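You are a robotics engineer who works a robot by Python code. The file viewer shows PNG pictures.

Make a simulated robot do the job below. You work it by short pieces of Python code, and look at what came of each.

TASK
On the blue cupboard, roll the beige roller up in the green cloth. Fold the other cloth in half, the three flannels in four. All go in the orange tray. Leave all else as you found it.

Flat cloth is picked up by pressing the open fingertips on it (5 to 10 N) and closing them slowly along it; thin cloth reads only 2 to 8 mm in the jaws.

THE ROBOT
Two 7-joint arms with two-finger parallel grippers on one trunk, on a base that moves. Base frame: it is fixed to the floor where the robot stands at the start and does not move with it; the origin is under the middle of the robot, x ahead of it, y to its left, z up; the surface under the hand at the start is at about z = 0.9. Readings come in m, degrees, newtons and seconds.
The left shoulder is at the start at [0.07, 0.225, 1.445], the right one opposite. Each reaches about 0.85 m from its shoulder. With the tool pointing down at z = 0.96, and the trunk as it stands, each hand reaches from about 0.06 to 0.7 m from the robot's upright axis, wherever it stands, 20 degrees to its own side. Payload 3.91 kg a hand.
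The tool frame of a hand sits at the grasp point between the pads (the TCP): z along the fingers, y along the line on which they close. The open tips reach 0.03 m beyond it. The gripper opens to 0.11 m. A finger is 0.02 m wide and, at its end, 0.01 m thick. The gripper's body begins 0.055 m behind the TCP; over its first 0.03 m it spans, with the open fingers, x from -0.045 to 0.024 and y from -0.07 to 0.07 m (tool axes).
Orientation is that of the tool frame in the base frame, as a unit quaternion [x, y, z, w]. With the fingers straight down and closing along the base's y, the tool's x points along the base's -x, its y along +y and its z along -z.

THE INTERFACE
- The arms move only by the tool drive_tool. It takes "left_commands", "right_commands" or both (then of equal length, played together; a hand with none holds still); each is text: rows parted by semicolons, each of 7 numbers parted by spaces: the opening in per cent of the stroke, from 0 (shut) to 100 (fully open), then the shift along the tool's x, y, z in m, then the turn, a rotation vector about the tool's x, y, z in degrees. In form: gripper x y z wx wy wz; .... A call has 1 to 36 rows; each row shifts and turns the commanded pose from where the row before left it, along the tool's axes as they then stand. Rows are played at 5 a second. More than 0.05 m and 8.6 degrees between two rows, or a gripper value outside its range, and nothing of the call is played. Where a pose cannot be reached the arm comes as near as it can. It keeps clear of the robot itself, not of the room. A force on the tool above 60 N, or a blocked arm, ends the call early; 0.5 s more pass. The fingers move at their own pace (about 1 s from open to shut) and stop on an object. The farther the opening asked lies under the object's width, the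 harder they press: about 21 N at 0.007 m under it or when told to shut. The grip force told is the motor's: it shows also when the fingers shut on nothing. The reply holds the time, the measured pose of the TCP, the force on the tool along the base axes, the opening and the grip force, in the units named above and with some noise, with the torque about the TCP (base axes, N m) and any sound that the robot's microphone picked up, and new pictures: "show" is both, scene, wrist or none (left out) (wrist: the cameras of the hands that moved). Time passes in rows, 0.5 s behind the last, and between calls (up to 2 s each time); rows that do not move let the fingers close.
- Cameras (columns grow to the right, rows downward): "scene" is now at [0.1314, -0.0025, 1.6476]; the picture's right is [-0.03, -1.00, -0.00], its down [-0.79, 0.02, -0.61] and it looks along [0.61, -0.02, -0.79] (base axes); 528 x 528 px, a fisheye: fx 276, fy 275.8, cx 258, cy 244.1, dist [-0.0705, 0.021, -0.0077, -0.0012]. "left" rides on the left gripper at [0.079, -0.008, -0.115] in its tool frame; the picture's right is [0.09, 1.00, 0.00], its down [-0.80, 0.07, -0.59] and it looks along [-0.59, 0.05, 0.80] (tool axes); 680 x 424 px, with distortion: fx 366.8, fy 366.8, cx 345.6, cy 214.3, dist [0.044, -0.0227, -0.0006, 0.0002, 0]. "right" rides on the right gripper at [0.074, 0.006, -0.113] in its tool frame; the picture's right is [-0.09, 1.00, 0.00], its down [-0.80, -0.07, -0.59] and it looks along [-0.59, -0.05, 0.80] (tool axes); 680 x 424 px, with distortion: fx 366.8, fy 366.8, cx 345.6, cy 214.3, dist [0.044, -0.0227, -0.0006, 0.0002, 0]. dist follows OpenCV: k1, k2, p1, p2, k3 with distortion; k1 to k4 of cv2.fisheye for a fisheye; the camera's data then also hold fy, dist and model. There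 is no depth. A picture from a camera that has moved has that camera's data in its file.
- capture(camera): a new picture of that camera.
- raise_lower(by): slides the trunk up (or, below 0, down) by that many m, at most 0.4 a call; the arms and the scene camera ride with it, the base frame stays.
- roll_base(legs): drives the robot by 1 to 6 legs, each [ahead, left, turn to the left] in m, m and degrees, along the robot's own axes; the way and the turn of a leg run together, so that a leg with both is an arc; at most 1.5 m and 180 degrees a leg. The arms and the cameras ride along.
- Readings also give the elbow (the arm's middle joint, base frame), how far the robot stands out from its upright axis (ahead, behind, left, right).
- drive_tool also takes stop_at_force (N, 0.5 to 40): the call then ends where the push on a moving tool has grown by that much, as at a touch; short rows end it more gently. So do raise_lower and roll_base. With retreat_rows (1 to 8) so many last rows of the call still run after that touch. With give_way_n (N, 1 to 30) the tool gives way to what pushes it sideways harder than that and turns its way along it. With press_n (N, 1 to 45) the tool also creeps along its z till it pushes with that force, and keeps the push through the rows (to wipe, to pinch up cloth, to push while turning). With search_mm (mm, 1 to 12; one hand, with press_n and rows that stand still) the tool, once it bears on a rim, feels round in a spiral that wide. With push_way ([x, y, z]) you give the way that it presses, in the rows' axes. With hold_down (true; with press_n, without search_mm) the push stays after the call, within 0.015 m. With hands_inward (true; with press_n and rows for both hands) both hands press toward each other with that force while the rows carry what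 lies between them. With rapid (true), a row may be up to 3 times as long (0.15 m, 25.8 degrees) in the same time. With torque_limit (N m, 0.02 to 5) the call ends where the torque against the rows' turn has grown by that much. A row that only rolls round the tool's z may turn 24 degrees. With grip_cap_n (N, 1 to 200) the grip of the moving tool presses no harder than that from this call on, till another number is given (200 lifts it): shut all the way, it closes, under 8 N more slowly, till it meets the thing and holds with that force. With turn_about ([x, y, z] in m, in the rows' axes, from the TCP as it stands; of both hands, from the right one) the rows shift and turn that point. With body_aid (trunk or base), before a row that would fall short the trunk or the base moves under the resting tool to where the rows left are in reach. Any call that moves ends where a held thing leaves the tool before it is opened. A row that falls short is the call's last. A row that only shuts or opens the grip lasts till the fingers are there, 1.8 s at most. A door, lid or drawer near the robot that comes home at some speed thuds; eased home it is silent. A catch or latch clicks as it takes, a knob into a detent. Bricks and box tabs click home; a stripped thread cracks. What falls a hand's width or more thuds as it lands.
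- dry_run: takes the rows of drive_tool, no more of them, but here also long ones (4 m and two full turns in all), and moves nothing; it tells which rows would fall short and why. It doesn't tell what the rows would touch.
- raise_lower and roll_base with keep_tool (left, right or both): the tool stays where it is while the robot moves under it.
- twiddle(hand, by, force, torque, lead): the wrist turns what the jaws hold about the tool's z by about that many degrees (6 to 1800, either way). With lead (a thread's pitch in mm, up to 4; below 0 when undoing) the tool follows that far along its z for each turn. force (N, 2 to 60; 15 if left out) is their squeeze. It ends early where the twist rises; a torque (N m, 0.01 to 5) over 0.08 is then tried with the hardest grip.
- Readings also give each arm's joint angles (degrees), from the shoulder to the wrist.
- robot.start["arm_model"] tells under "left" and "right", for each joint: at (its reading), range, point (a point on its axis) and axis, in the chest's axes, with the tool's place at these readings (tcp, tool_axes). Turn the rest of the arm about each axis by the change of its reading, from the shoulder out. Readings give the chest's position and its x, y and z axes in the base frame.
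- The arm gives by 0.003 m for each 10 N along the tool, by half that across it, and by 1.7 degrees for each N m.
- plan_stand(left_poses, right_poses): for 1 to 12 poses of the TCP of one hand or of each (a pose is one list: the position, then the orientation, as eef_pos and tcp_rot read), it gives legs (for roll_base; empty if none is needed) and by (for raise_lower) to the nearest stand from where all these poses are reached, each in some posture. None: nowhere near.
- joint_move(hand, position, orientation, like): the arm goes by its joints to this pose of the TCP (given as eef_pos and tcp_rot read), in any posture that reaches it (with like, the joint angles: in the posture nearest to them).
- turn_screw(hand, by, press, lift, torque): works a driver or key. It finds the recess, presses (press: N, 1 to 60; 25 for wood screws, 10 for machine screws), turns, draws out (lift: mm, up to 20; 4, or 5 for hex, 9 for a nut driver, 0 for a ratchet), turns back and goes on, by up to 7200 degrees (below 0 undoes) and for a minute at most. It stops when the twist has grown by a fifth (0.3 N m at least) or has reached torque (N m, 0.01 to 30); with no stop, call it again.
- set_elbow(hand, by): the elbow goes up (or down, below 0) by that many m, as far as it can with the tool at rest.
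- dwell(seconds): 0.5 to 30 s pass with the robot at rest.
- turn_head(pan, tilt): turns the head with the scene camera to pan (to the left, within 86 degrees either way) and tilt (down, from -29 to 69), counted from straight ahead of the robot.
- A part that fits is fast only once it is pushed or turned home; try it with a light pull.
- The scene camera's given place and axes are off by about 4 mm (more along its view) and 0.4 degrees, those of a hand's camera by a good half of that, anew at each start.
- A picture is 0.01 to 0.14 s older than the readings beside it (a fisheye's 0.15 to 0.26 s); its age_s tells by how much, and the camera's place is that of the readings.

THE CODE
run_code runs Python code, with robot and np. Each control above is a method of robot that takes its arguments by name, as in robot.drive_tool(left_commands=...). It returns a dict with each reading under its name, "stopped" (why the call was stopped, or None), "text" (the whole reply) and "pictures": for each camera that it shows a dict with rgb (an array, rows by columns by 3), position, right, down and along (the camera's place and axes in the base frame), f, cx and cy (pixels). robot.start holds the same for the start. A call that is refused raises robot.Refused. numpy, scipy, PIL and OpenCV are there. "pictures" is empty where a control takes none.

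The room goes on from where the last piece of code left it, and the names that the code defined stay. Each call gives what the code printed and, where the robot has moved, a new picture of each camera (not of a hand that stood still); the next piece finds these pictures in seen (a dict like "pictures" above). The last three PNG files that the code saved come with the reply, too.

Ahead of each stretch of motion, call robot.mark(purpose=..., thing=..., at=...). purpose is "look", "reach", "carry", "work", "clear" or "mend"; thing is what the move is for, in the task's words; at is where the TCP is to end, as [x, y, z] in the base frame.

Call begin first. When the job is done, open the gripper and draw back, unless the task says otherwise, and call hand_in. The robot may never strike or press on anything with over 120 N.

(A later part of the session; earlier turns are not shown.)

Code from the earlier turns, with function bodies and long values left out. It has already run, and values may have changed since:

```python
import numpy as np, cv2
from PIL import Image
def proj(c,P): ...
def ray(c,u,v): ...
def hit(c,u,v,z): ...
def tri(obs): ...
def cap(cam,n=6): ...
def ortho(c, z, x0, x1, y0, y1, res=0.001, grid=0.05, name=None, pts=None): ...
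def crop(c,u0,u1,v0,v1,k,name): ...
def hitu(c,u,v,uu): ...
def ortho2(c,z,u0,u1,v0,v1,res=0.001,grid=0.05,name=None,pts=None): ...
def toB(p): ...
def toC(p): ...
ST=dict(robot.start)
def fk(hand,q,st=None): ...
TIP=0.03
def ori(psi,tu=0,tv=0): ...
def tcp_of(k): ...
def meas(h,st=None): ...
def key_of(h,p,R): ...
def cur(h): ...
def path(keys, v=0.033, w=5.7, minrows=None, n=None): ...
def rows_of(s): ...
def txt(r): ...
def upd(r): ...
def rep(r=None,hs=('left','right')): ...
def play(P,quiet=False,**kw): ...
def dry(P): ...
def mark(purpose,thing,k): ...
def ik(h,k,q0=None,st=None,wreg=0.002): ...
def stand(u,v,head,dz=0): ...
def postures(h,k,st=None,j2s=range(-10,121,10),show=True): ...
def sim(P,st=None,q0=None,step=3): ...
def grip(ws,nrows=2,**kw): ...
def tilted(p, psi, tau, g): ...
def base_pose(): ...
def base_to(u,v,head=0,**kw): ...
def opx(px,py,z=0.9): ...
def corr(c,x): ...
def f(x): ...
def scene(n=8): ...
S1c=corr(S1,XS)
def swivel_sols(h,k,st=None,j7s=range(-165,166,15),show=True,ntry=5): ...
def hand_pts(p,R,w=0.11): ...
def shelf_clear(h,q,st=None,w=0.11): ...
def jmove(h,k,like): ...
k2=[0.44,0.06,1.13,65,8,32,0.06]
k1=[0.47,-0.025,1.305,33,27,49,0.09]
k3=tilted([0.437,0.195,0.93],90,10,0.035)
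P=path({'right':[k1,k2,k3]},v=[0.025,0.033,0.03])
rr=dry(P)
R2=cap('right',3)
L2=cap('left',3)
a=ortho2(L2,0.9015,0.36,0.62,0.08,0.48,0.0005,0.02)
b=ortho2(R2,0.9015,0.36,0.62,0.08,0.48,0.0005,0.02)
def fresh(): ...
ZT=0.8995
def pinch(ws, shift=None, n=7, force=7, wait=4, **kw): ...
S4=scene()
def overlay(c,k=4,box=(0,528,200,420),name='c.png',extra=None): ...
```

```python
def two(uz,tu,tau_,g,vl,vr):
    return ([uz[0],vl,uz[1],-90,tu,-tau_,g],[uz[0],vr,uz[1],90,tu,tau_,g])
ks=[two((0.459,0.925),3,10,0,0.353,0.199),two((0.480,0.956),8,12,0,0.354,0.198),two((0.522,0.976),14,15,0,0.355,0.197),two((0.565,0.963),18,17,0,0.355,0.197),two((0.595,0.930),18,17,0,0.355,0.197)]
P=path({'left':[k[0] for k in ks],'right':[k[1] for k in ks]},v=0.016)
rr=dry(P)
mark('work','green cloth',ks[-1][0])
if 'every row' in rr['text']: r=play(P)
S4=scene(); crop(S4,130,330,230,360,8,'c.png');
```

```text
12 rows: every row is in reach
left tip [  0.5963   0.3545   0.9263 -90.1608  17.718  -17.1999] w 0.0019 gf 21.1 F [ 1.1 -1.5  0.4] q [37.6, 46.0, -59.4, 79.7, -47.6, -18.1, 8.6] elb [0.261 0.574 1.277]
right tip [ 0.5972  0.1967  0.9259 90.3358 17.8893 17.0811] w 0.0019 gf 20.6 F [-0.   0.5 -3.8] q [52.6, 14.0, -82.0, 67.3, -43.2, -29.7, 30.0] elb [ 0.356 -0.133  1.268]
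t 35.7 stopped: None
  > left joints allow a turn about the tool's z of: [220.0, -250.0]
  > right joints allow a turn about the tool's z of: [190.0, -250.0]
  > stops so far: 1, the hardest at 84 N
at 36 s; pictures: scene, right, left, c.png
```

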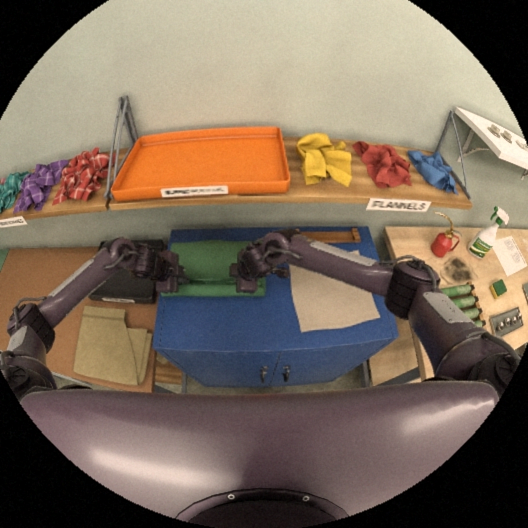

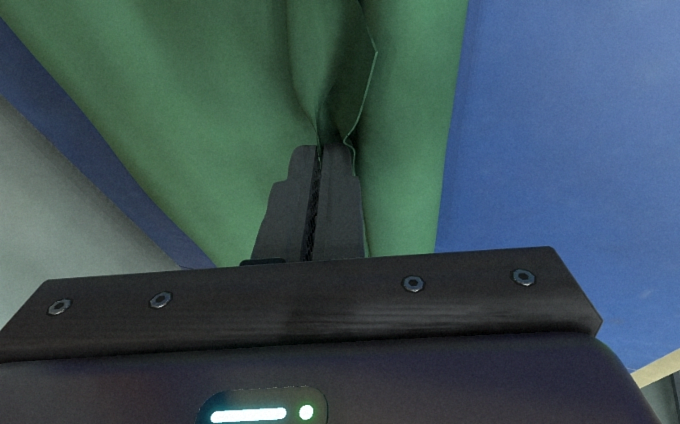

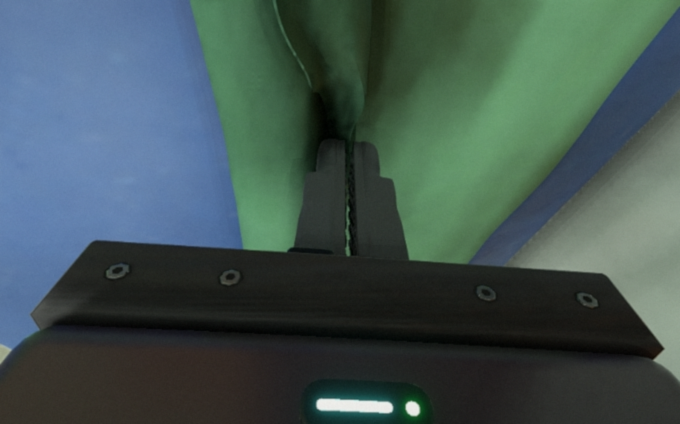

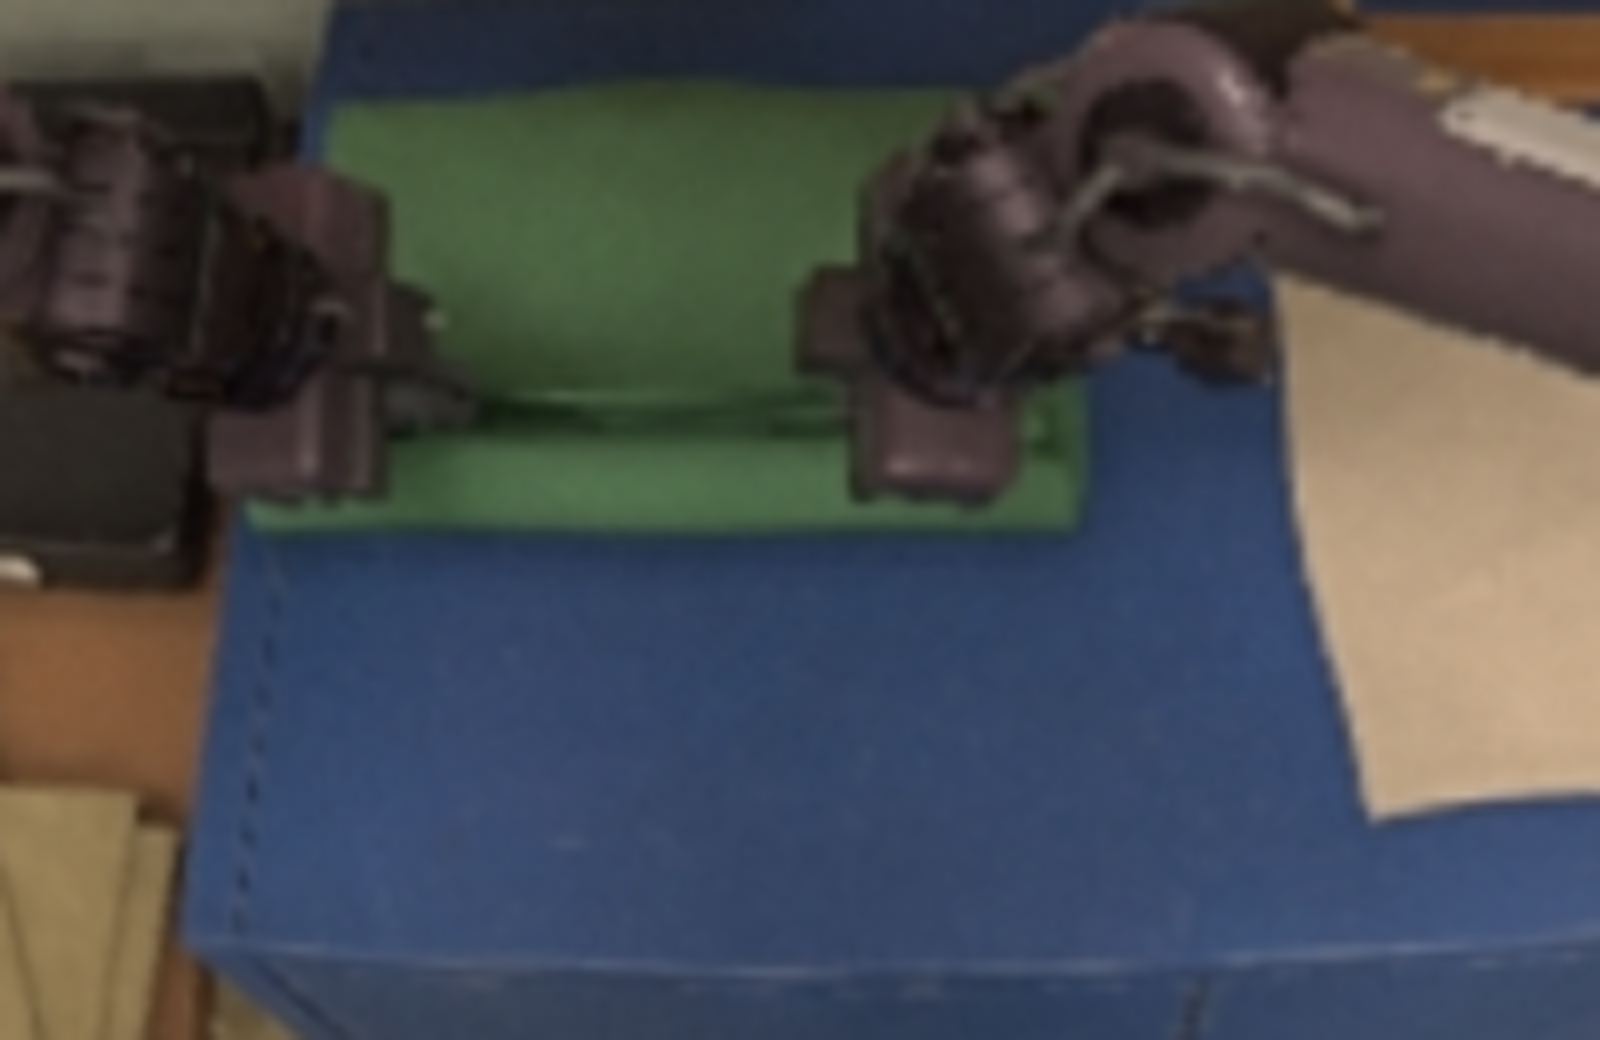

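```python
def plank(uc,l,r=0.021,al=20,vc=0.275,g=0.10,lift=0,phi=None):
    a=np.radians(al); xh=np.array([np.sin(a),np.cos(a)]); zh=np.array([np.cos(a),-np.sin(a)])
    C=np.array([uc,ZT+r])
    if phi is None: t=C+(r+0.01)*xh+l*zh
    else: t=C+r*np.array([np.sin(np.radians(phi)),np.cos(np.radians(phi))])+0.01*xh
    return [t[0],vc,t[1]+lift,-180,90-al,0,g]
for dz in (0,-0.1,-0.18):
    st=stand(0.046,0.146,0.2,dz)
    for k in (plank(0.555,0),plank(0.765,0.035)):
        print(dz,np.round(k[:3],3)); swivel_sols('left',k,st,j7s=(-165,-150,-135,-120,-105),ntry=2)
k_rel=two((0.612,0.922),18,17,0.025,0.355,0.197)
k_up=two((0.60,0.975),28,17,0.04,0.35,0.19)
kp=plank(0.555,0,lift=0.02)
P=path({'left':[k_rel[0],k_up[0],[0.57,0.31,0.985,-135,52,-10,0.08],kp],'right':[k_rel[1],k_up[1],[0.53,0.09,0.99,100,28,14,0.04],[0.48,-0.08,0.99,120,20,10,0.04]]})
dry(P); sim({'left':P['left']})
```

```text
0 [0.566 0.275 0.95 ]
left [ -11.   14.  -36.   88.   34.   -7. -165.] elb [0.07 0.43 1.15] j5 [0.29 0.28 1.04] j6 [0.36 0.27 1.02]
left [   1.   25.  -58.   86.   47.  -16. -150.] elb [0.13 0.48 1.17] j5 [0.29 0.29 1.03] j6 [0.36 0.28 1.02]
left [  19.   32.  -85.   84.   59.  -29. -135.] elb [0.2  0.51 1.19] j5 [0.29 0.3  1.02] j6 [0.36 0.28 1.02]
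left [  39.   30. -115.   82.   66.  -45. -120.] elb [0.28 0.51 1.23] j5 [0.3  0.32 1.02] j6 [0.36 0.28 1.02]
left [  54.   24. -138.   81.   68.  -59. -105.] elb [0.33 0.48 1.27] j5 [0.32 0.34 1.02] j6 [0.36 0.28 1.02]
0 [0.808 0.275 0.938]
left [  44.   -9.  -16.    8.   15.   15. -165.] elb [0.33 0.32 1.24] j5 [0.54 0.27 1.06] j6 [0.6  0.28 1.01]
-0.1 [0.566 0.275 0.95 ]
left [  -6.   27.  -47.  107.   44.  -25. -165.] elb [0.1  0.49 1.07] j5 [0.28 0.28 1.02] j6 [0.36 0.27 1.02]
left [  16.   39.  -76.  106.   59.  -37. -150.] elb [0.19 0.54 1.11] j5 [0.29 0.3  1.01] j6 [0.36 0.28 1.02]
left [  45.   39. -112.  104.   71.  -51. -135.] elb [0.28 0.55 1.17] j5 [0.3  0.32 1.  ] j6 [0.36 0.28 1.02]
left [  67.   30. -140.  102.   79.  -65. -120.] elb [0.35 0.51 1.23] j5 [0.32 0.33 1.  ] j6 [0.36 0.28 1.02]
-0.1 [0.808 0.275 0.938]
left [  26.    1.  -25.   57.   16.  -15. -165.] elb [0.26 0.37 1.08] j5 [0.53 0.28 1.02] j6 [0.6  0.28 1.01]
left [  30.    8.  -40.   56.   20.  -19. -150.] elb [0.28 0.4  1.1 ] j5 [0.53 0.29 1.02] j6 [0.6  0.28 1.01]
left [  36.   14.  -55.   56.   21.  -23. -135.] elb [0.3  0.43 1.11] j5 [0.53 0.3  1.02] j6 [0.6  0.28 1.01]
left [  43.   19.  -71.   56.   22.  -28. -120.] elb [0.32 0.45 1.14] j5 [0.53 0.31 1.02] j6 [0.6  0.28 1.01]
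left [  51.   21.  -86.   56.   21.  -32. -105.] elb [0.34 0.46 1.17] j5 [0.54 0.31 1.02] j6 [0.6  0.28 1.01]
-0.18 [0.566 0.275 0.95 ]
left [   9.   38.  -62.  119.   57.  -42. -165.] elb [0.16 0.54 1.02] j5 [0.29 0.29 1.  ] j6 [0.36 0.27 1.02]
left [  41.   45.  -99.  118.   72.  -53. -150.] elb [0.26 0.57 1.09] j5 [0.3  0.3  0.99] j6 [0.36 0.28 1.02]
left [  71.   37. -133.  116.   82.  -66. -135.] elb [0.34 0.54 1.17] j5 [0.31 0.32 0.99] j6 [0.36 0.28 1.02]
-0.18 [0.808 0.275 0.938]
left [  26.    5.  -27.   72.   16.  -29. -165.] elb [0.26 0.39 1.  ] j5 [0.53 0.28 1.  ] j6 [0.6  0.27 1.01]
left [  31.   14.  -40.   72.   17.  -32. -150.] elb [0.28 0.43 1.02] j5 [0.53 0.29 1.  ] j6 [0.6  0.28 1.01]
left [  38.   21.  -54.   72.   17.  -35. -135.] elb [0.3  0.46 1.05] j5 [0.53 0.31 1.01] j6 [0.6  0.28 1.01]
left [  47.   26.  -68.   72.   16.  -38. -120.] elb [0.32 0.49 1.08] j5 [0.54 0.32 1.01] j6 [0.6  0.28 1.01]
left [  56.   29.  -83.   72.   14.  -41. -105.] elb [0.34 0.5  1.12] j5 [0.54 0.32 1.02] j6 [0.6  0.28 1.01]
21 rows: every row is in reach
left [  0.6    0.35   0.93 -90.16  17.72 -17.2 ] [ 38.  45. -60.  78. -48. -18.   8.] 0.0 elb [0.27 0.57 1.28] j5 [0.51 0.46 1.19] j6 [0.53 0.42 1.13]
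left [  0.6    0.35   0.98 -90.19  29.64 -16.97] [ 33.  54. -58.  95. -35. -24.   9.] 0.0 elb [0.23 0.6  1.29] j5 [0.46 0.46 1.21] j6 [0.49 0.41 1.16]
left [  0.59   0.34   0.98 -99.79  38.76 -15.58] [ 28.  57. -63. 103. -16. -30.  -7.] 0.0 elb [0.21 0.62 1.29] j5 [0.41 0.44 1.19] j6 [0.45 0.39 1.15]
left [   0.58    0.32    0.98 -117.65   45.68  -12.88] [ 28.  57. -72. 106.   1. -36. -34.] 0.0 elb [0.21 0.61 1.29] j5 [0.38 0.42 1.16] j6 [0.42 0.37 1.13]
left [   0.57    0.31    0.98 -135.2    52.09   -9.96] [ 29.  54. -81. 106.  20. -39. -61.] 0.0 elb [0.22 0.6  1.28] j5 [0.35 0.4  1.13] j6 [0.4  0.34 1.12]
left [   0.57    0.3     0.98 -152.37   59.33   -6.4 ] [ 31.  48. -91. 102.  40. -40. -90.] 0.0 elb [0.23 0.58 1.26] j5 [0.32 0.36 1.1 ] j6 [0.38 0.32 1.09]
left [   0.57    0.28    0.97 -169.67   66.06   -2.42] [  32.   39.  -99.   94.   58.  -40. -116.] 0.0 elb [0.25 0.55 1.24] j5 [0.3  0.33 1.06] j6 [0.37 0.29 1.06]
left [   0.57    0.28    0.97 -180.     70.      0.  ] [  32.   34. -103.   88.   66.  -40. -130.] 0.0 elb [0.25 0.52 1.22] j5 [0.29 0.31 1.04] j6 [0.36 0.28 1.04]
at 36 s; pictures: scene
```

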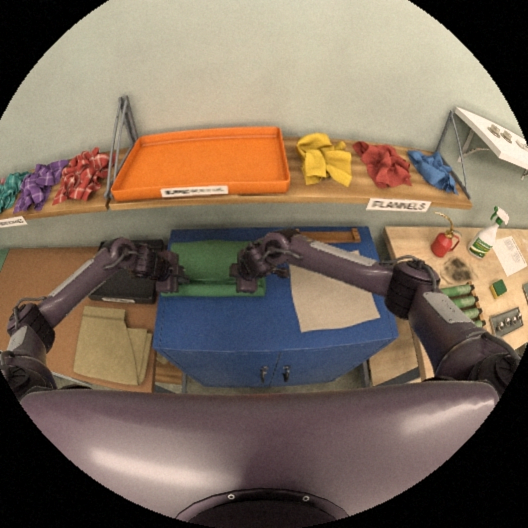

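```python
P=path({'left':[k_rel[0],k_up[0],[0.575,0.31,0.99,-135,52,-10,0.08],kp],'right':[k_rel[1],k_up[1],[0.53,0.09,0.99,92,26,15,0.04],[0.47,-0.06,0.99,95,18,14,0.04]]},minrows=[4,3,0,0])
for h in P: P[h][1:5,6]=0.025
rr=dry(P)
mark('reach','beige roller in the green cloth',kp)
if 'every row' in rr['text']: r=play(P)
S4=scene(); crop(S4,130,330,230,360,8,'c.png'); L2=cap('left',3)
```

```text
25 rows: every row is in reach
left tip [   0.5655    0.2756    0.9692 -180.237    70.1334    0.5777] w 0.1 gf 0.1 F [-2.8  1.3 -5.2] q [33.1, 34.0, -105.3, 87.9, 67.5, -41.0, -130.0] elb [0.256 0.522 1.225]
right tip [ 0.4675 -0.0595  0.9896 94.716  18.0944 13.9653] w 0.0398 gf 0.1 F [ 1.  -1.6 -6.4] q [49.8, 68.8, -83.9, 116.7, -41.0, -25.6, 25.5] elb [ 0.217 -0.352  1.365]
t 42.3 stopped: None
  > left joints allow a turn about the tool's z of: [60.0, -360.0]
  > right joints allow a turn about the tool's z of: [150.0, -200.0]
  > stops so far: 1, the hardest at 84 N
at 42 s; pictures: scene, right, left, c.png
```

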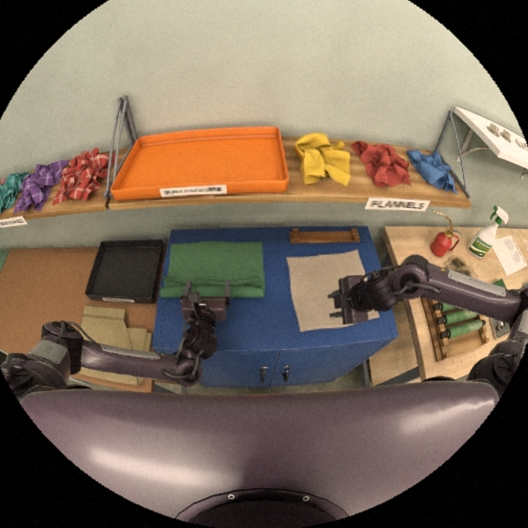

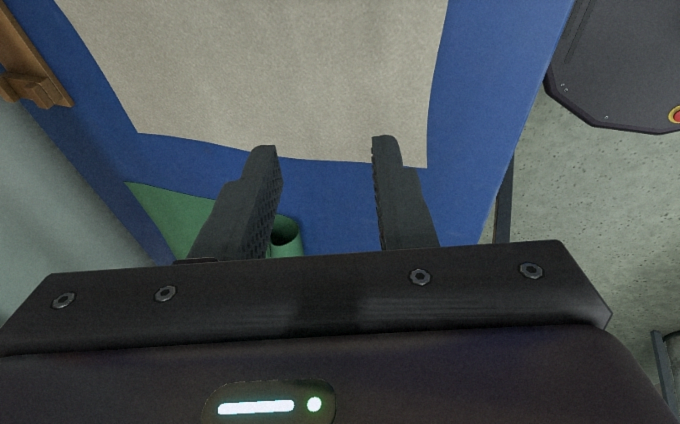

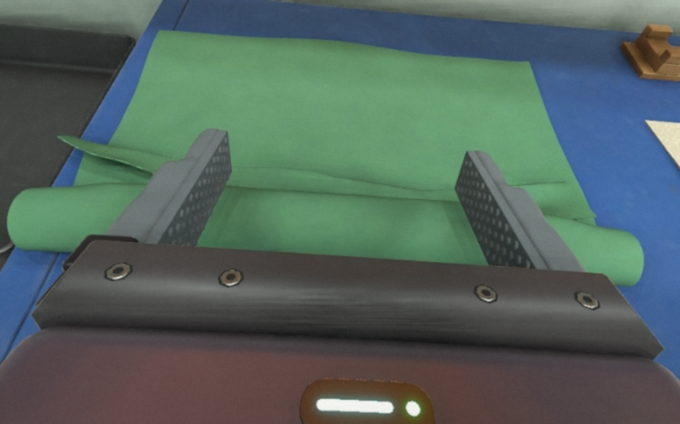

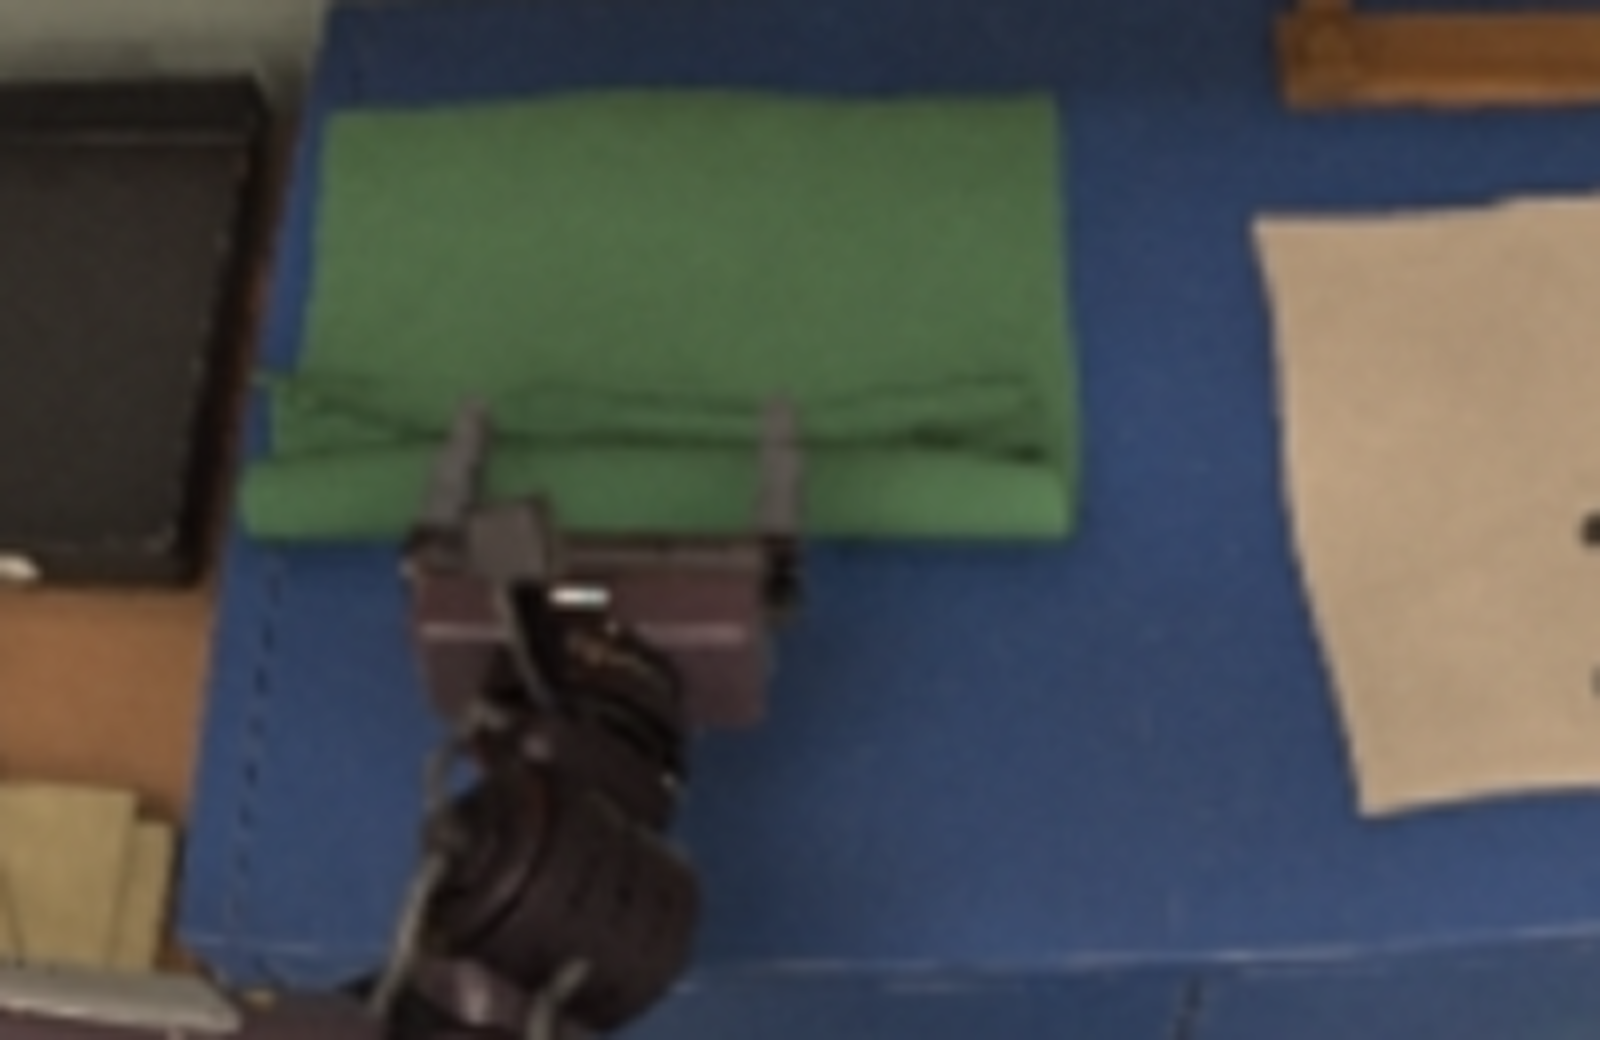

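```python
def tang(c,px,py,side,r):
    # side +1: outline on the far side of the roll, -1: near side
    o=toC(c['position']); d=toC(ray(c,px,py)); d2=np.array([d[0],d[2]]); n2=np.linalg.norm(d2); d2/=n2
    t=(ZT+r-o[2])/d2[1]; u=o[0]+t*d2[0]
    return round(u-side*r/abs(d2[1]),4), round(o[1]+t/n2*d[1],3)
for r_ in (0.020,0.021,0.022):
    print(r_,[tang(S4,130+x/8-.5,230+y/8-.5,-1,r_) for x,y in((380,541),(900,540))],[tang(L2,x,y,1,r_) for x,y in((260,189),(420,200))],[tang(L2,x,y,-1,r_) for x,y in((50,251),(620,284))])
ortho2(S4,0.92,0.45,0.85,0.05,0.5,0.0005,0.02,name='o1.png');
```

```text
0.02 [(np.float64(0.5599), np.float64(0.373)), (np.float64(0.5607), np.float64(0.175))] [(np.float64(0.5568), np.float64(0.323)), (np.float64(0.5569), np.float64(0.23))] [(np.float64(0.5575), np.float64(0.415)), (np.float64(0.559), np.float64(0.13))]
0.021 [(np.float64(0.5606), np.float64(0.372)), (np.float64(0.5613), np.float64(0.175))] [(np.float64(0.5548), np.float64(0.322)), (np.float64(0.5549), np.float64(0.231))] [(np.float64(0.5582), np.float64(0.414)), (np.float64(0.5596), np.float64(0.131))]
0.022 [(np.float64(0.5612), np.float64(0.372)), (np.float64(0.5619), np.float64(0.175))] [(np.float64(0.5528), np.float64(0.322)), (np.float64(0.5529), np.float64(0.231))] [(np.float64(0.5588), np.float64(0.414)), (np.float64(0.5602), np.float64(0.132))]
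at 42 s; pictures: o1.png
```

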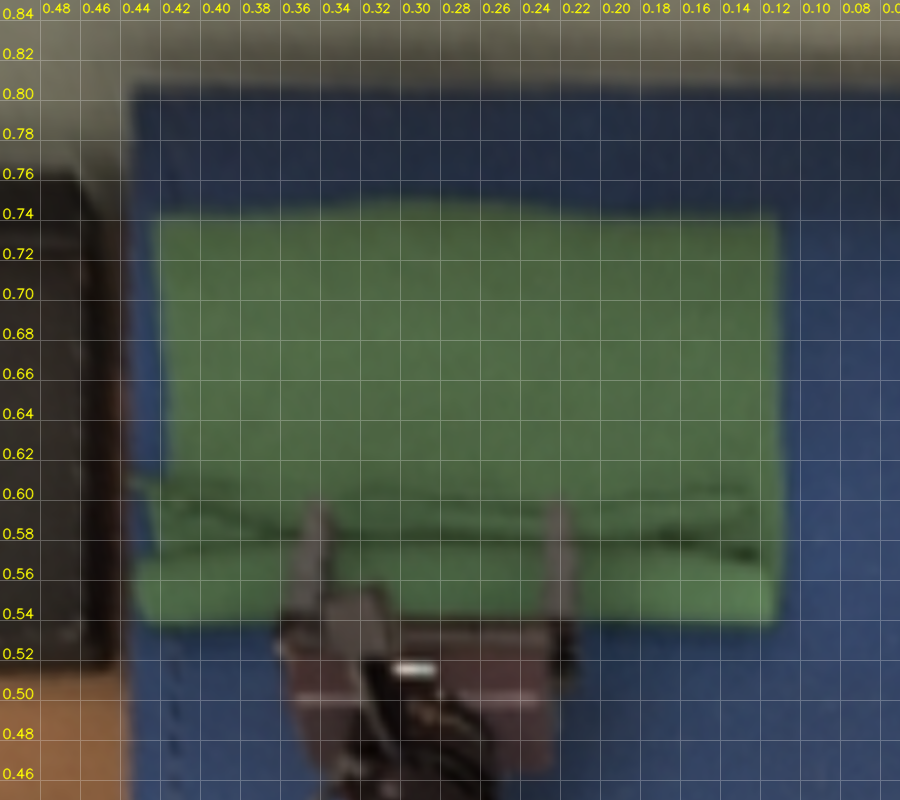

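```python
def stroke_keys(uc,r,phi0,lmax,step=0.006,vc=0.275,al=20):
    s0=r*np.radians(al-phi0); n=int(np.ceil((s0+lmax)/step)); ks=[]
    for t in np.linspace(0,1,n+2):
        e=0.65*t+0.35*(3*t*t-2*t**3); s=e*(s0+lmax)
        ks.append(plank(uc+s,0,r,al,vc,phi=phi0+np.degrees(s/r)) if s<s0 else plank(uc+s,s-s0,r,al,vc))
    return np.array(ks)
def stroke(uc,r,phi0,lmax,force=6,vc=0.275,wait=2):
    ks=stroke_keys(uc,r,phi0,lmax,vc=vc)
    d=cur('left'); off=d-ks[0]; off[3:]=0; off[1]=0
    s=np.array([d]*(wait+1)+[k+off for k in ks[1:]]); 
    mark('work','beige roller in the green cloth',ks[-1])
    return play({'left':s},press_n=force,push_way=[-1,0,0])
k0=plank(0.558,0,0.020,phi=0,lift=0.002)
r=play(path({'left':[k0]},v=0.012))
r=stroke(0.558,0.020,0,0.054)
S4=scene(); ortho2(S4,0.92,0.45,0.85,0.05,0.5,0.0005,0.02,name='o1.png');
```

```text
left tip [   0.5609    0.2749    0.9509 -179.5391   69.9836    0.4039] w 0.1 gf 0.1 F [-3.  -0.2 -3.8] q [31.5, 32.4, -105.3, 84.1, 66.9, -39.2, -127.1] elb [0.252 0.515 1.218]
t 43.0 stopped: None
  > left joints allow a turn about the tool's z of: [70.0, -360.0]
  > stops so far: 1, the hardest at 84 N
left tip [   0.6789    0.2737    0.9297 -179.9673   69.8392    0.1505] w 0.1001 gf 0.3 F [-0.6  1.2  8.2] q [36.5, 23.8, -95.7, 62.3, 44.1, -33.1, -111.4] elb [0.285 0.474 1.217]
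t 46.2 stopped: None
  > left joints allow a turn about the tool's z of: [110.0, -260.0]
  > stops so far: 1, the hardest at 84 N
at 46 s; pictures: scene, left, o1.png
```

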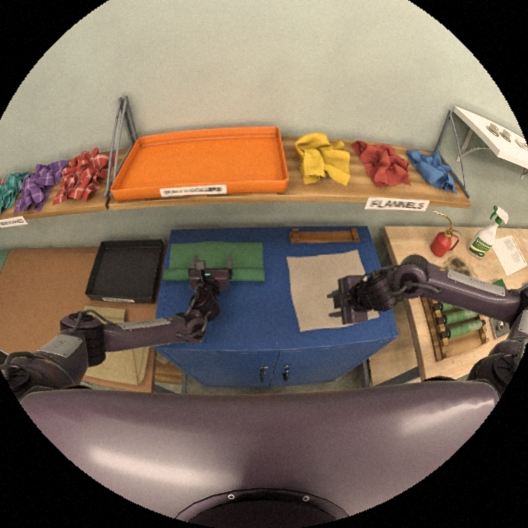

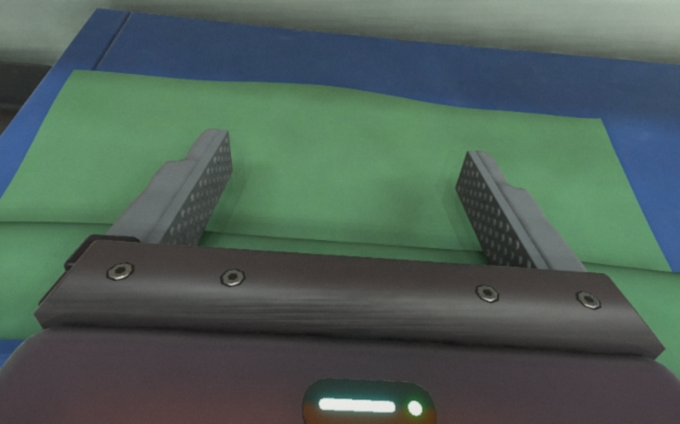

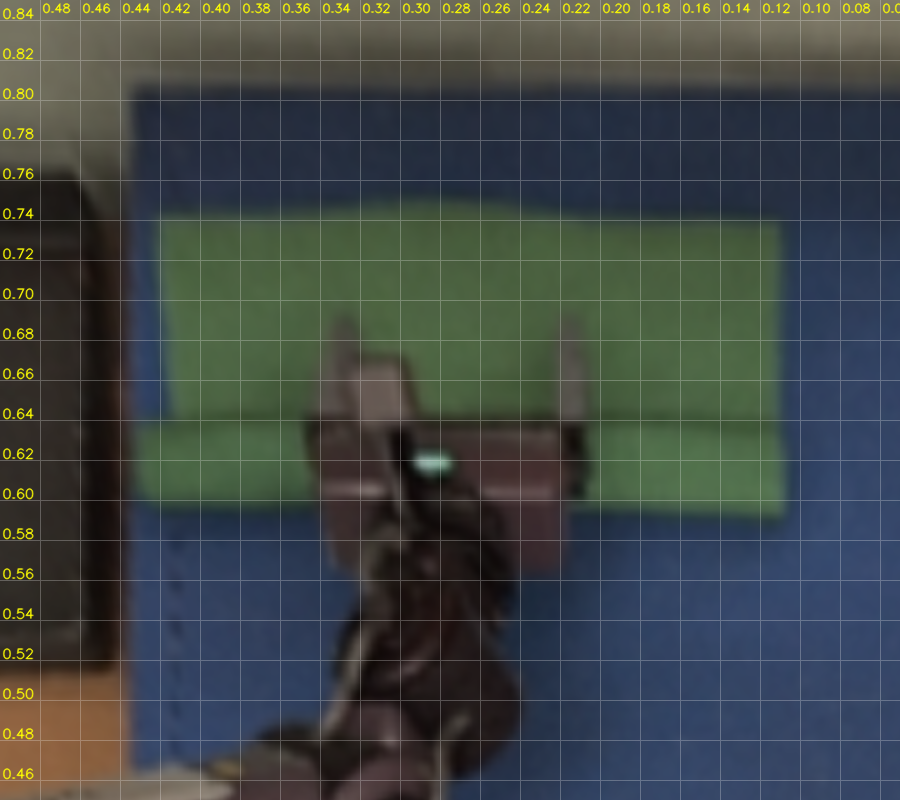

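```python
def reposition(uc,r,phi0,l_prev):
    k=cur('left')
    ks=[plank(uc,l_prev*0.85,r,lift=0.009),plank(uc,0.012,r,lift=0.009),plank(uc,0,r,phi=phi0,lift=0.002)]
    return play(path({'left':ks},v=[0.008,0.022,0.012]))
r=reposition(0.617,0.0205,-10,0.054)
S4=scene(); a=ortho2(S4,0.92,0.45,0.85,0.05,0.5,0.0005,0.02)
r=stroke(0.617,0.0205,-10,0.056)
S4=scene(); b=ortho2(S4,0.92,0.45,0.85,0.05,0.5,0.0005,0.02); Image.fromarray(np.hstack([a,b])).save('o1.png')
```

```text
left tip [   0.6141    0.2765    0.9463 -180.237    69.9874   -0.3878] w 0.1 gf 0.1 F [-0.6  0.6 -5.8] q [33.6, 30.9, -99.9, 77.6, 55.6, -37.1, -120.4] elb [0.264 0.508 1.221]
t 47.8 stopped: None
  > left joints allow a turn about the tool's z of: [90.0, -320.0]
  > stops so far: 1, the hardest at 84 N
left tip [   0.7471    0.2741    0.9286 -180.0974   70.0902   -0.0673] w 0.1 gf 0.1 F [1.2 0.6 9.8] q [39.9, 15.3, -90.8, 44.9, 34.3, -25.4, -105.5] elb [0.307 0.43  1.219]
t 51.3 stopped: None
  > left joints allow a turn about the tool's z of: [130.0, -210.0]
  > stops so far: 1, the hardest at 84 N
at 51 s; pictures: scene, left, o1.png
```

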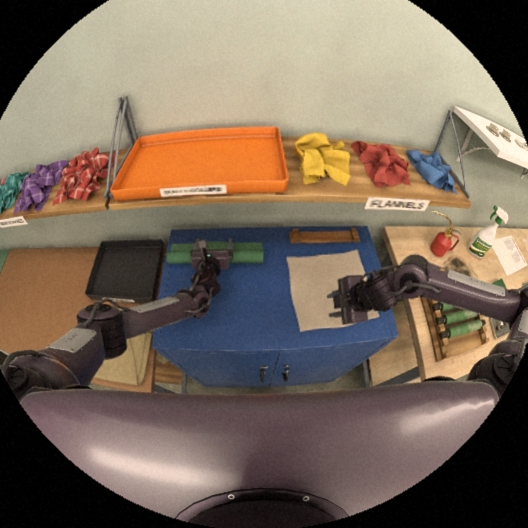

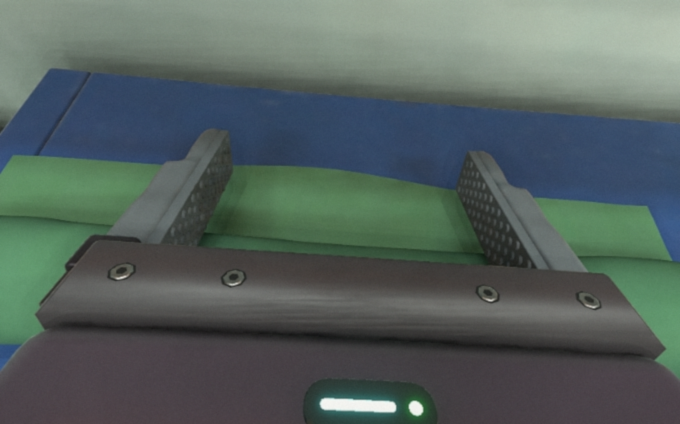

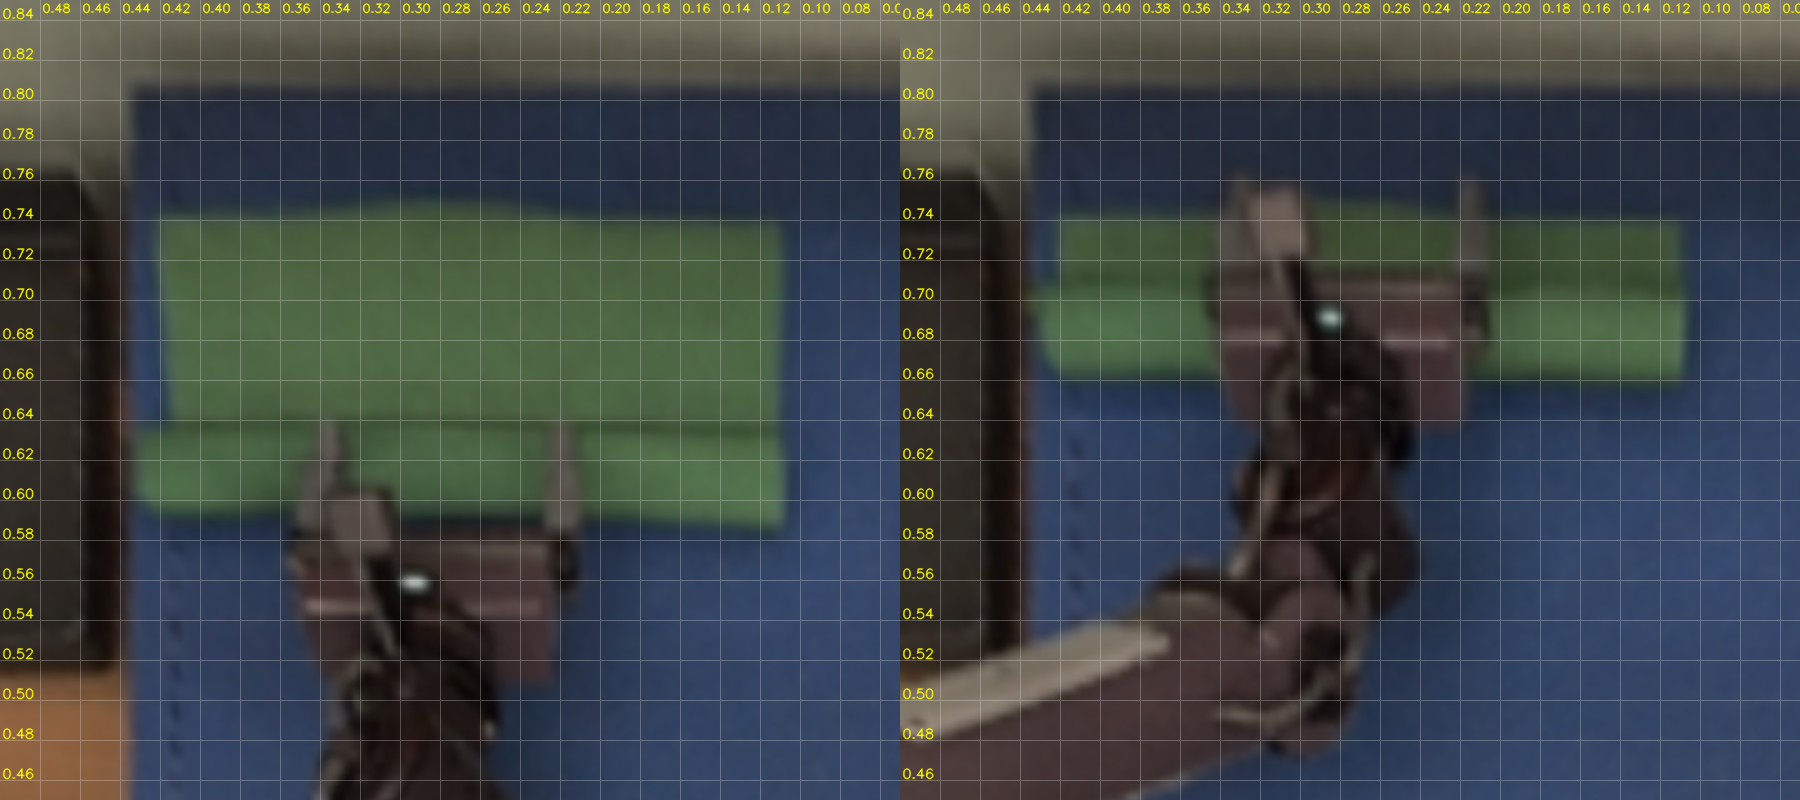

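```python
OFF={'left':np.zeros(3),'right':np.zeros(3)}
_cur=cur
def cur(h):
    k=key_of(h,*meas(h)); k[:3]+=OFF[h]; return k
_play=play
def play(P,quiet=False,**kw):
    for h in P: OFF[h]=np.zeros(3)
    r=_play(P,quiet,**kw)
    if kw.get('press_n'):
        for h in P:
            R=meas(h)[1]; w=kw.get('push_way',[0,0,1]); OFF[h]=R@np.array(w,float)*(0.005 if 'push_way' in kw else 0.0035)
    return r
OFF['left']=meas('left')[1]@np.array([-0.005,0,0])
uc=0.683
r=play(path({'left':[plank(uc,0.048,0.021,lift=0.009),plank(uc,0.012,0.021,lift=0.009),plank(uc,0,0.021,phi=-22,lift=0.004)]},v=[0.008,0.022,0.012]))
r=robot.raise_lower(by=-0.12,keep_tool='both'); upd(r); rep(r)
S4=scene(); a=ortho2(S4,0.92,0.45,0.85,0.05,0.5,0.0005,0.02,name='o1.png')
```

```text
left tip [   0.6765    0.2758    0.9523 -180.0974   69.9835   -0.3025] w 0.1 gf 0.1 F [-2.4  0.9 -4. ] q [36.9, 27.6, -94.3, 69.5, 44.5, -34.7, -114.8] elb [0.283 0.491 1.225]
t 53.2 stopped: None
  > left joints allow a turn about the tool's z of: [110.0, -260.0]
  > stops so far: 1, the hardest at 84 N
left tip [   0.6771    0.2754    0.9521 -180.237    69.9874   -0.3878] w 0.1 gf 0.1 F [-3.2  1.6 -5.1] q [43.9, 39.6, -90.8, 94.9, 41.5, -47.2, -122.4] elb [0.288 0.546 1.15 ]
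right tip [ 0.4672 -0.0596  0.9903 94.7891 18.1506 13.8822] w 0.0398 gf 0.2 F [ 2.1 -3.1 -3.9] q [62.2, 74.5, -73.9, 129.6, -63.1, -17.9, 42.8] elb [ 0.21  -0.364  1.285]
t 55.6 stopped: None
  > stops so far: 1, the hardest at 84 N
at 56 s; pictures: scene, left, o1.png
```

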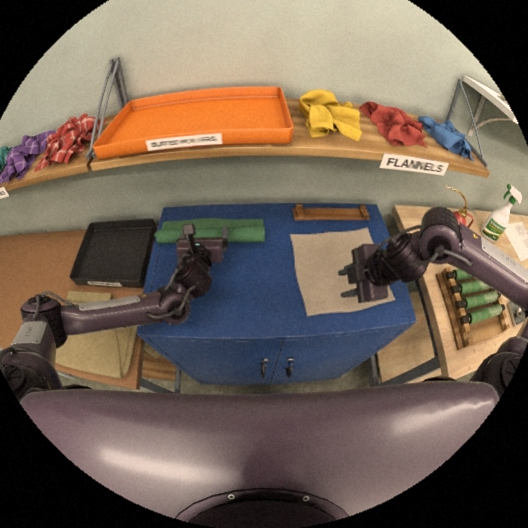

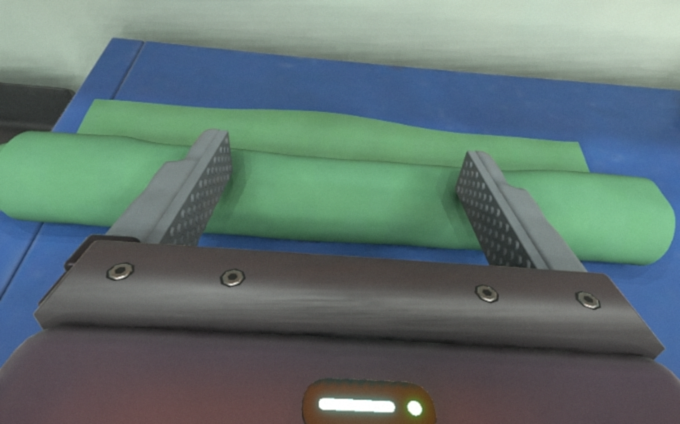

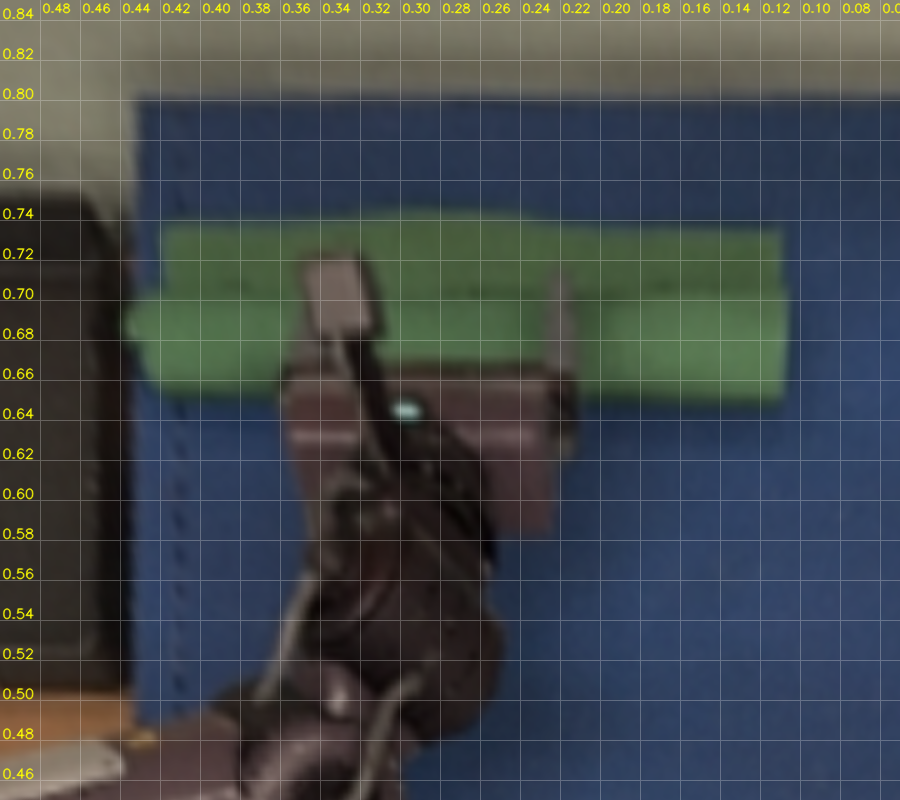

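```python
ks=stroke_keys(0.679,0.021,-14,0.06); print(ks[-1])
rr=dry({'left':ks})
if 'every row' in rr['text']: r=stroke(0.679,0.021,-14,0.06,wait=3)
S4=scene(); a=ortho2(S4,0.92,0.45,0.85,0.05,0.5,0.0005,0.02,name='o1.png')
```

```text
[   0.8184    0.275     0.9291 -180.       70.        0.        0.1   ]
14 rows: every row is in reach
left tip [   0.8161    0.2753    0.928  -179.3893   70.1488    0.7316] w 0.1001 gf 0.3 F [-3.   1.6  8.9] q [49.4, 21.8, -81.4, 58.4, 20.8, -32.5, -109.5] elb [0.338 0.463 1.142]
t 59.5 stopped: None
  > left joints allow a turn about the tool's z of: [130.0, -180.0]
  > stops so far: 1, the hardest at 84 N
at 60 s; pictures: scene, left, o1.png
```

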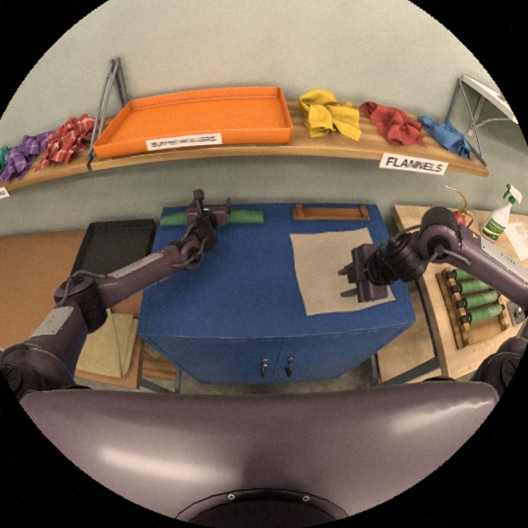

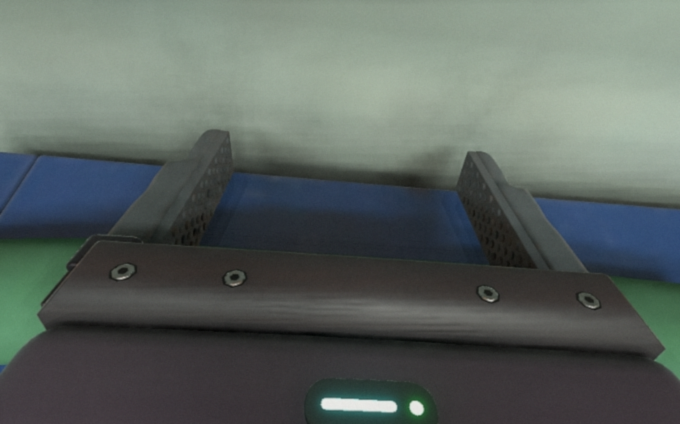

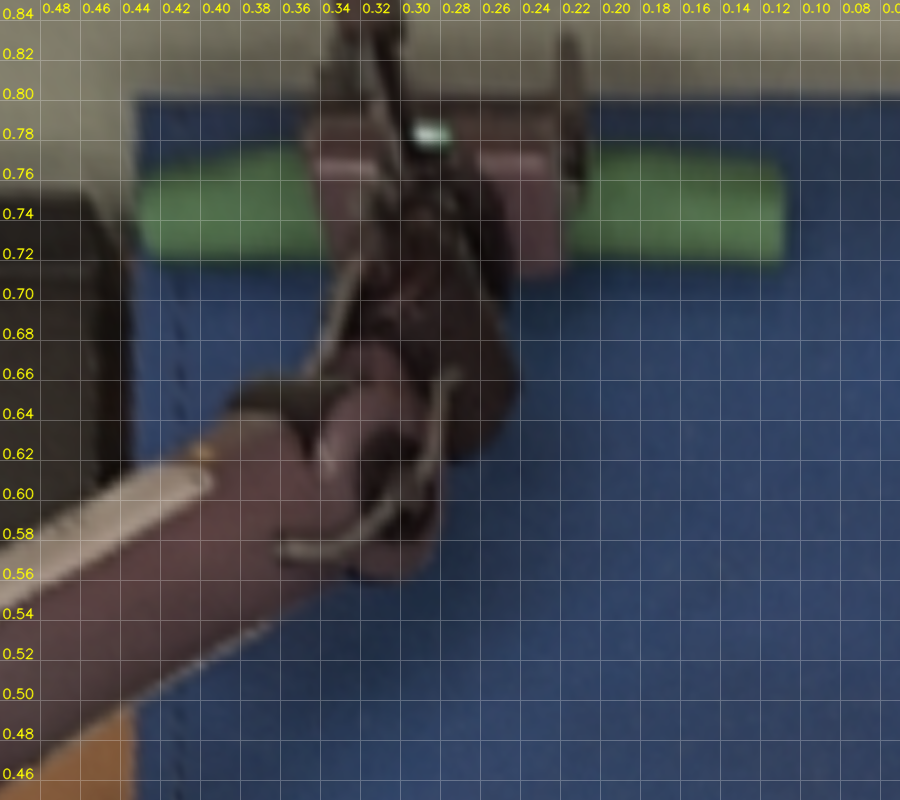

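```python
crop(S1c,90,310,85,215,6,'c.png'); crop(S4,80,300,45,175,6,'c2.png')
def grasp_key(uc,zc,l,tu,tv,g,vc=0.274,psi=-90):
    R=ori(psi,tu,tv); return [*(np.array([uc,vc,zc])+l*R[:,2]),psi,tu,tv,g]
def simclear(P,h,step=2,q=None,st=None):
    for i,k in enumerate(P[h]):
        q,e=ik(h,k,q,st)
        if i%step==0 or i==len(P[h])-1:
            p,R,pts,_=fk(h,q,st); print(k[:6].round(3),q.round(0),round(e,2),'j5',pts[4].round(2),'elb',pts[3].round(2),'clr',round(shelf_clear(h,q,st,k[6]),3),'low',hand_pts(p,R,k[6])[:,2].min().round(3),'far',hand_pts(p,R,k[6])[:,0].max().round(3))
    return q
uc=0.746
ks=[plank(uc,0.045,0.022,lift=0.012),[0.745,0.28,0.98,-140,58,-8,0.085],grasp_key(uc,0.9215,-0.05,42,-18,0.075),grasp_key(uc,0.9215,-0.012,20,-24,0.072)]
P=path({'left':ks},v=[0.01,0.03,0.03,0.02]); dry(P); q=simclear(P,'left')
kg=grasp_key(uc,0.9215,0.010,11,-24,0.066)
for q in swivel_sols('left',kg,j7s=range(-60,46,15),show=False,ntry=3): print(q.round(0),round(shelf_clear('left',q,w=0.066),3))
```

```text
24 rows: every row is in reach
[   0.814    0.275    0.923 -179.389   70.149    0.732] [  49.   21.  -82.   56.   21.  -32. -109.] 0.0 j5 [0.54 0.31 1.01] elb [0.34 0.46 1.14] clr 0.17 low 0.91 far 0.818
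[   0.805    0.275    0.94  -179.872   70.069    0.314] [  49.   24.  -81.   63.   21.  -35. -110.] 0.0 j5 [0.53 0.31 1.02] elb [0.33 0.47 1.15] clr 0.152 low 0.927 far 0.809
[   0.792    0.275    0.954 -178.553   69.505   -0.576] [  49.   28.  -80.   70.   20.  -37. -110.] 0.0 j5 [0.52 0.32 1.04] elb [0.33 0.49 1.15] clr 0.136 low 0.94 far 0.796
[   0.777    0.276    0.966 -169.537   66.804   -2.491] [  46.   31.  -73.   77.   14.  -39. -102.] 0.0 j5 [0.51 0.33 1.06] elb [0.31 0.51 1.15] clr 0.115 low 0.945 far 0.784
[   0.761    0.278    0.975 -156.097   62.837   -4.983] [ 41.  34. -64.  84.   6. -40. -90.] 0.0 j5 [0.51 0.34 1.08] elb [0.29 0.52 1.14] clr 0.1 low 0.944 far 0.773
[   0.747    0.28     0.98  -142.73    58.837   -7.465] [ 36.  34. -53.  88.  -3. -42. -76.] 0.0 j5 [0.5  0.35 1.1 ] elb [0.28 0.52 1.12] clr 0.096 low 0.942 far 0.766
[   0.738    0.281    0.979 -130.92    55.719   -9.559] [ 31.  33. -45.  89. -11. -42. -65.] 0.0 j5 [0.5  0.36 1.11] elb [0.26 0.52 1.11] clr 0.089 low 0.938 far 0.762
[   0.729    0.284    0.976 -117.102   53.026  -11.544] [ 27.  31. -37.  90. -17. -43. -53.] 0.0 j5 [0.5  0.37 1.11] elb [0.25 0.51 1.1 ] clr 0.087 low 0.934 far 0.757
[   0.721    0.286    0.97  -103.8     50.191  -13.547] [ 23.  27. -29.  91. -23. -43. -42.] 0.0 j5 [0.5  0.38 1.11] elb [0.24 0.5  1.08] clr 0.086 low 0.931 far 0.753
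[  0.715   0.287   0.964 -93.827  46.661 -15.679] [ 22.  23. -22.  89. -31. -44. -33.] 0.0 j5 [0.51 0.39 1.11] elb [0.24 0.48 1.07] clr 0.085 low 0.926 far 0.75
[  0.713   0.288   0.956 -90.     41.88  -18.053] [ 23.  20. -17.  86. -41. -45. -27.] 0.0 j5 [0.52 0.41 1.12] elb [0.25 0.47 1.07] clr 0.082 low 0.922 far 0.75
[  0.727   0.284   0.943 -90.     30.276 -21.45 ] [ 34.  15. -12.  69. -58. -47. -21.] 0.0 j5 [0.58 0.42 1.13] elb [0.3  0.44 1.1 ] clr 0.052 low 0.917 far 0.768
[  0.742   0.279   0.932 -90.     20.    -24.   ] [ 48.  11. -10.  45. -64. -47. -24.] 0.0 j5 [0.63 0.43 1.14] elb [0.35 0.42 1.14] clr 0.046 low 0.913 far 0.786
[ 52.  -2.  17.  33. -41. -72. -60.] 0.078
[ 58.   4.   5.  23. -53. -61. -45.] 0.066
[  76.    4. -100.   11.  -58.   29.   15.] -0.004
[  80.   11. -111.   28.  -48.   32.   30.] -0.005
[  84.   13. -124.   36.  -35.   37.   45.] -0.005
at 60 s; pictures: scene, c.png, c2.png
```

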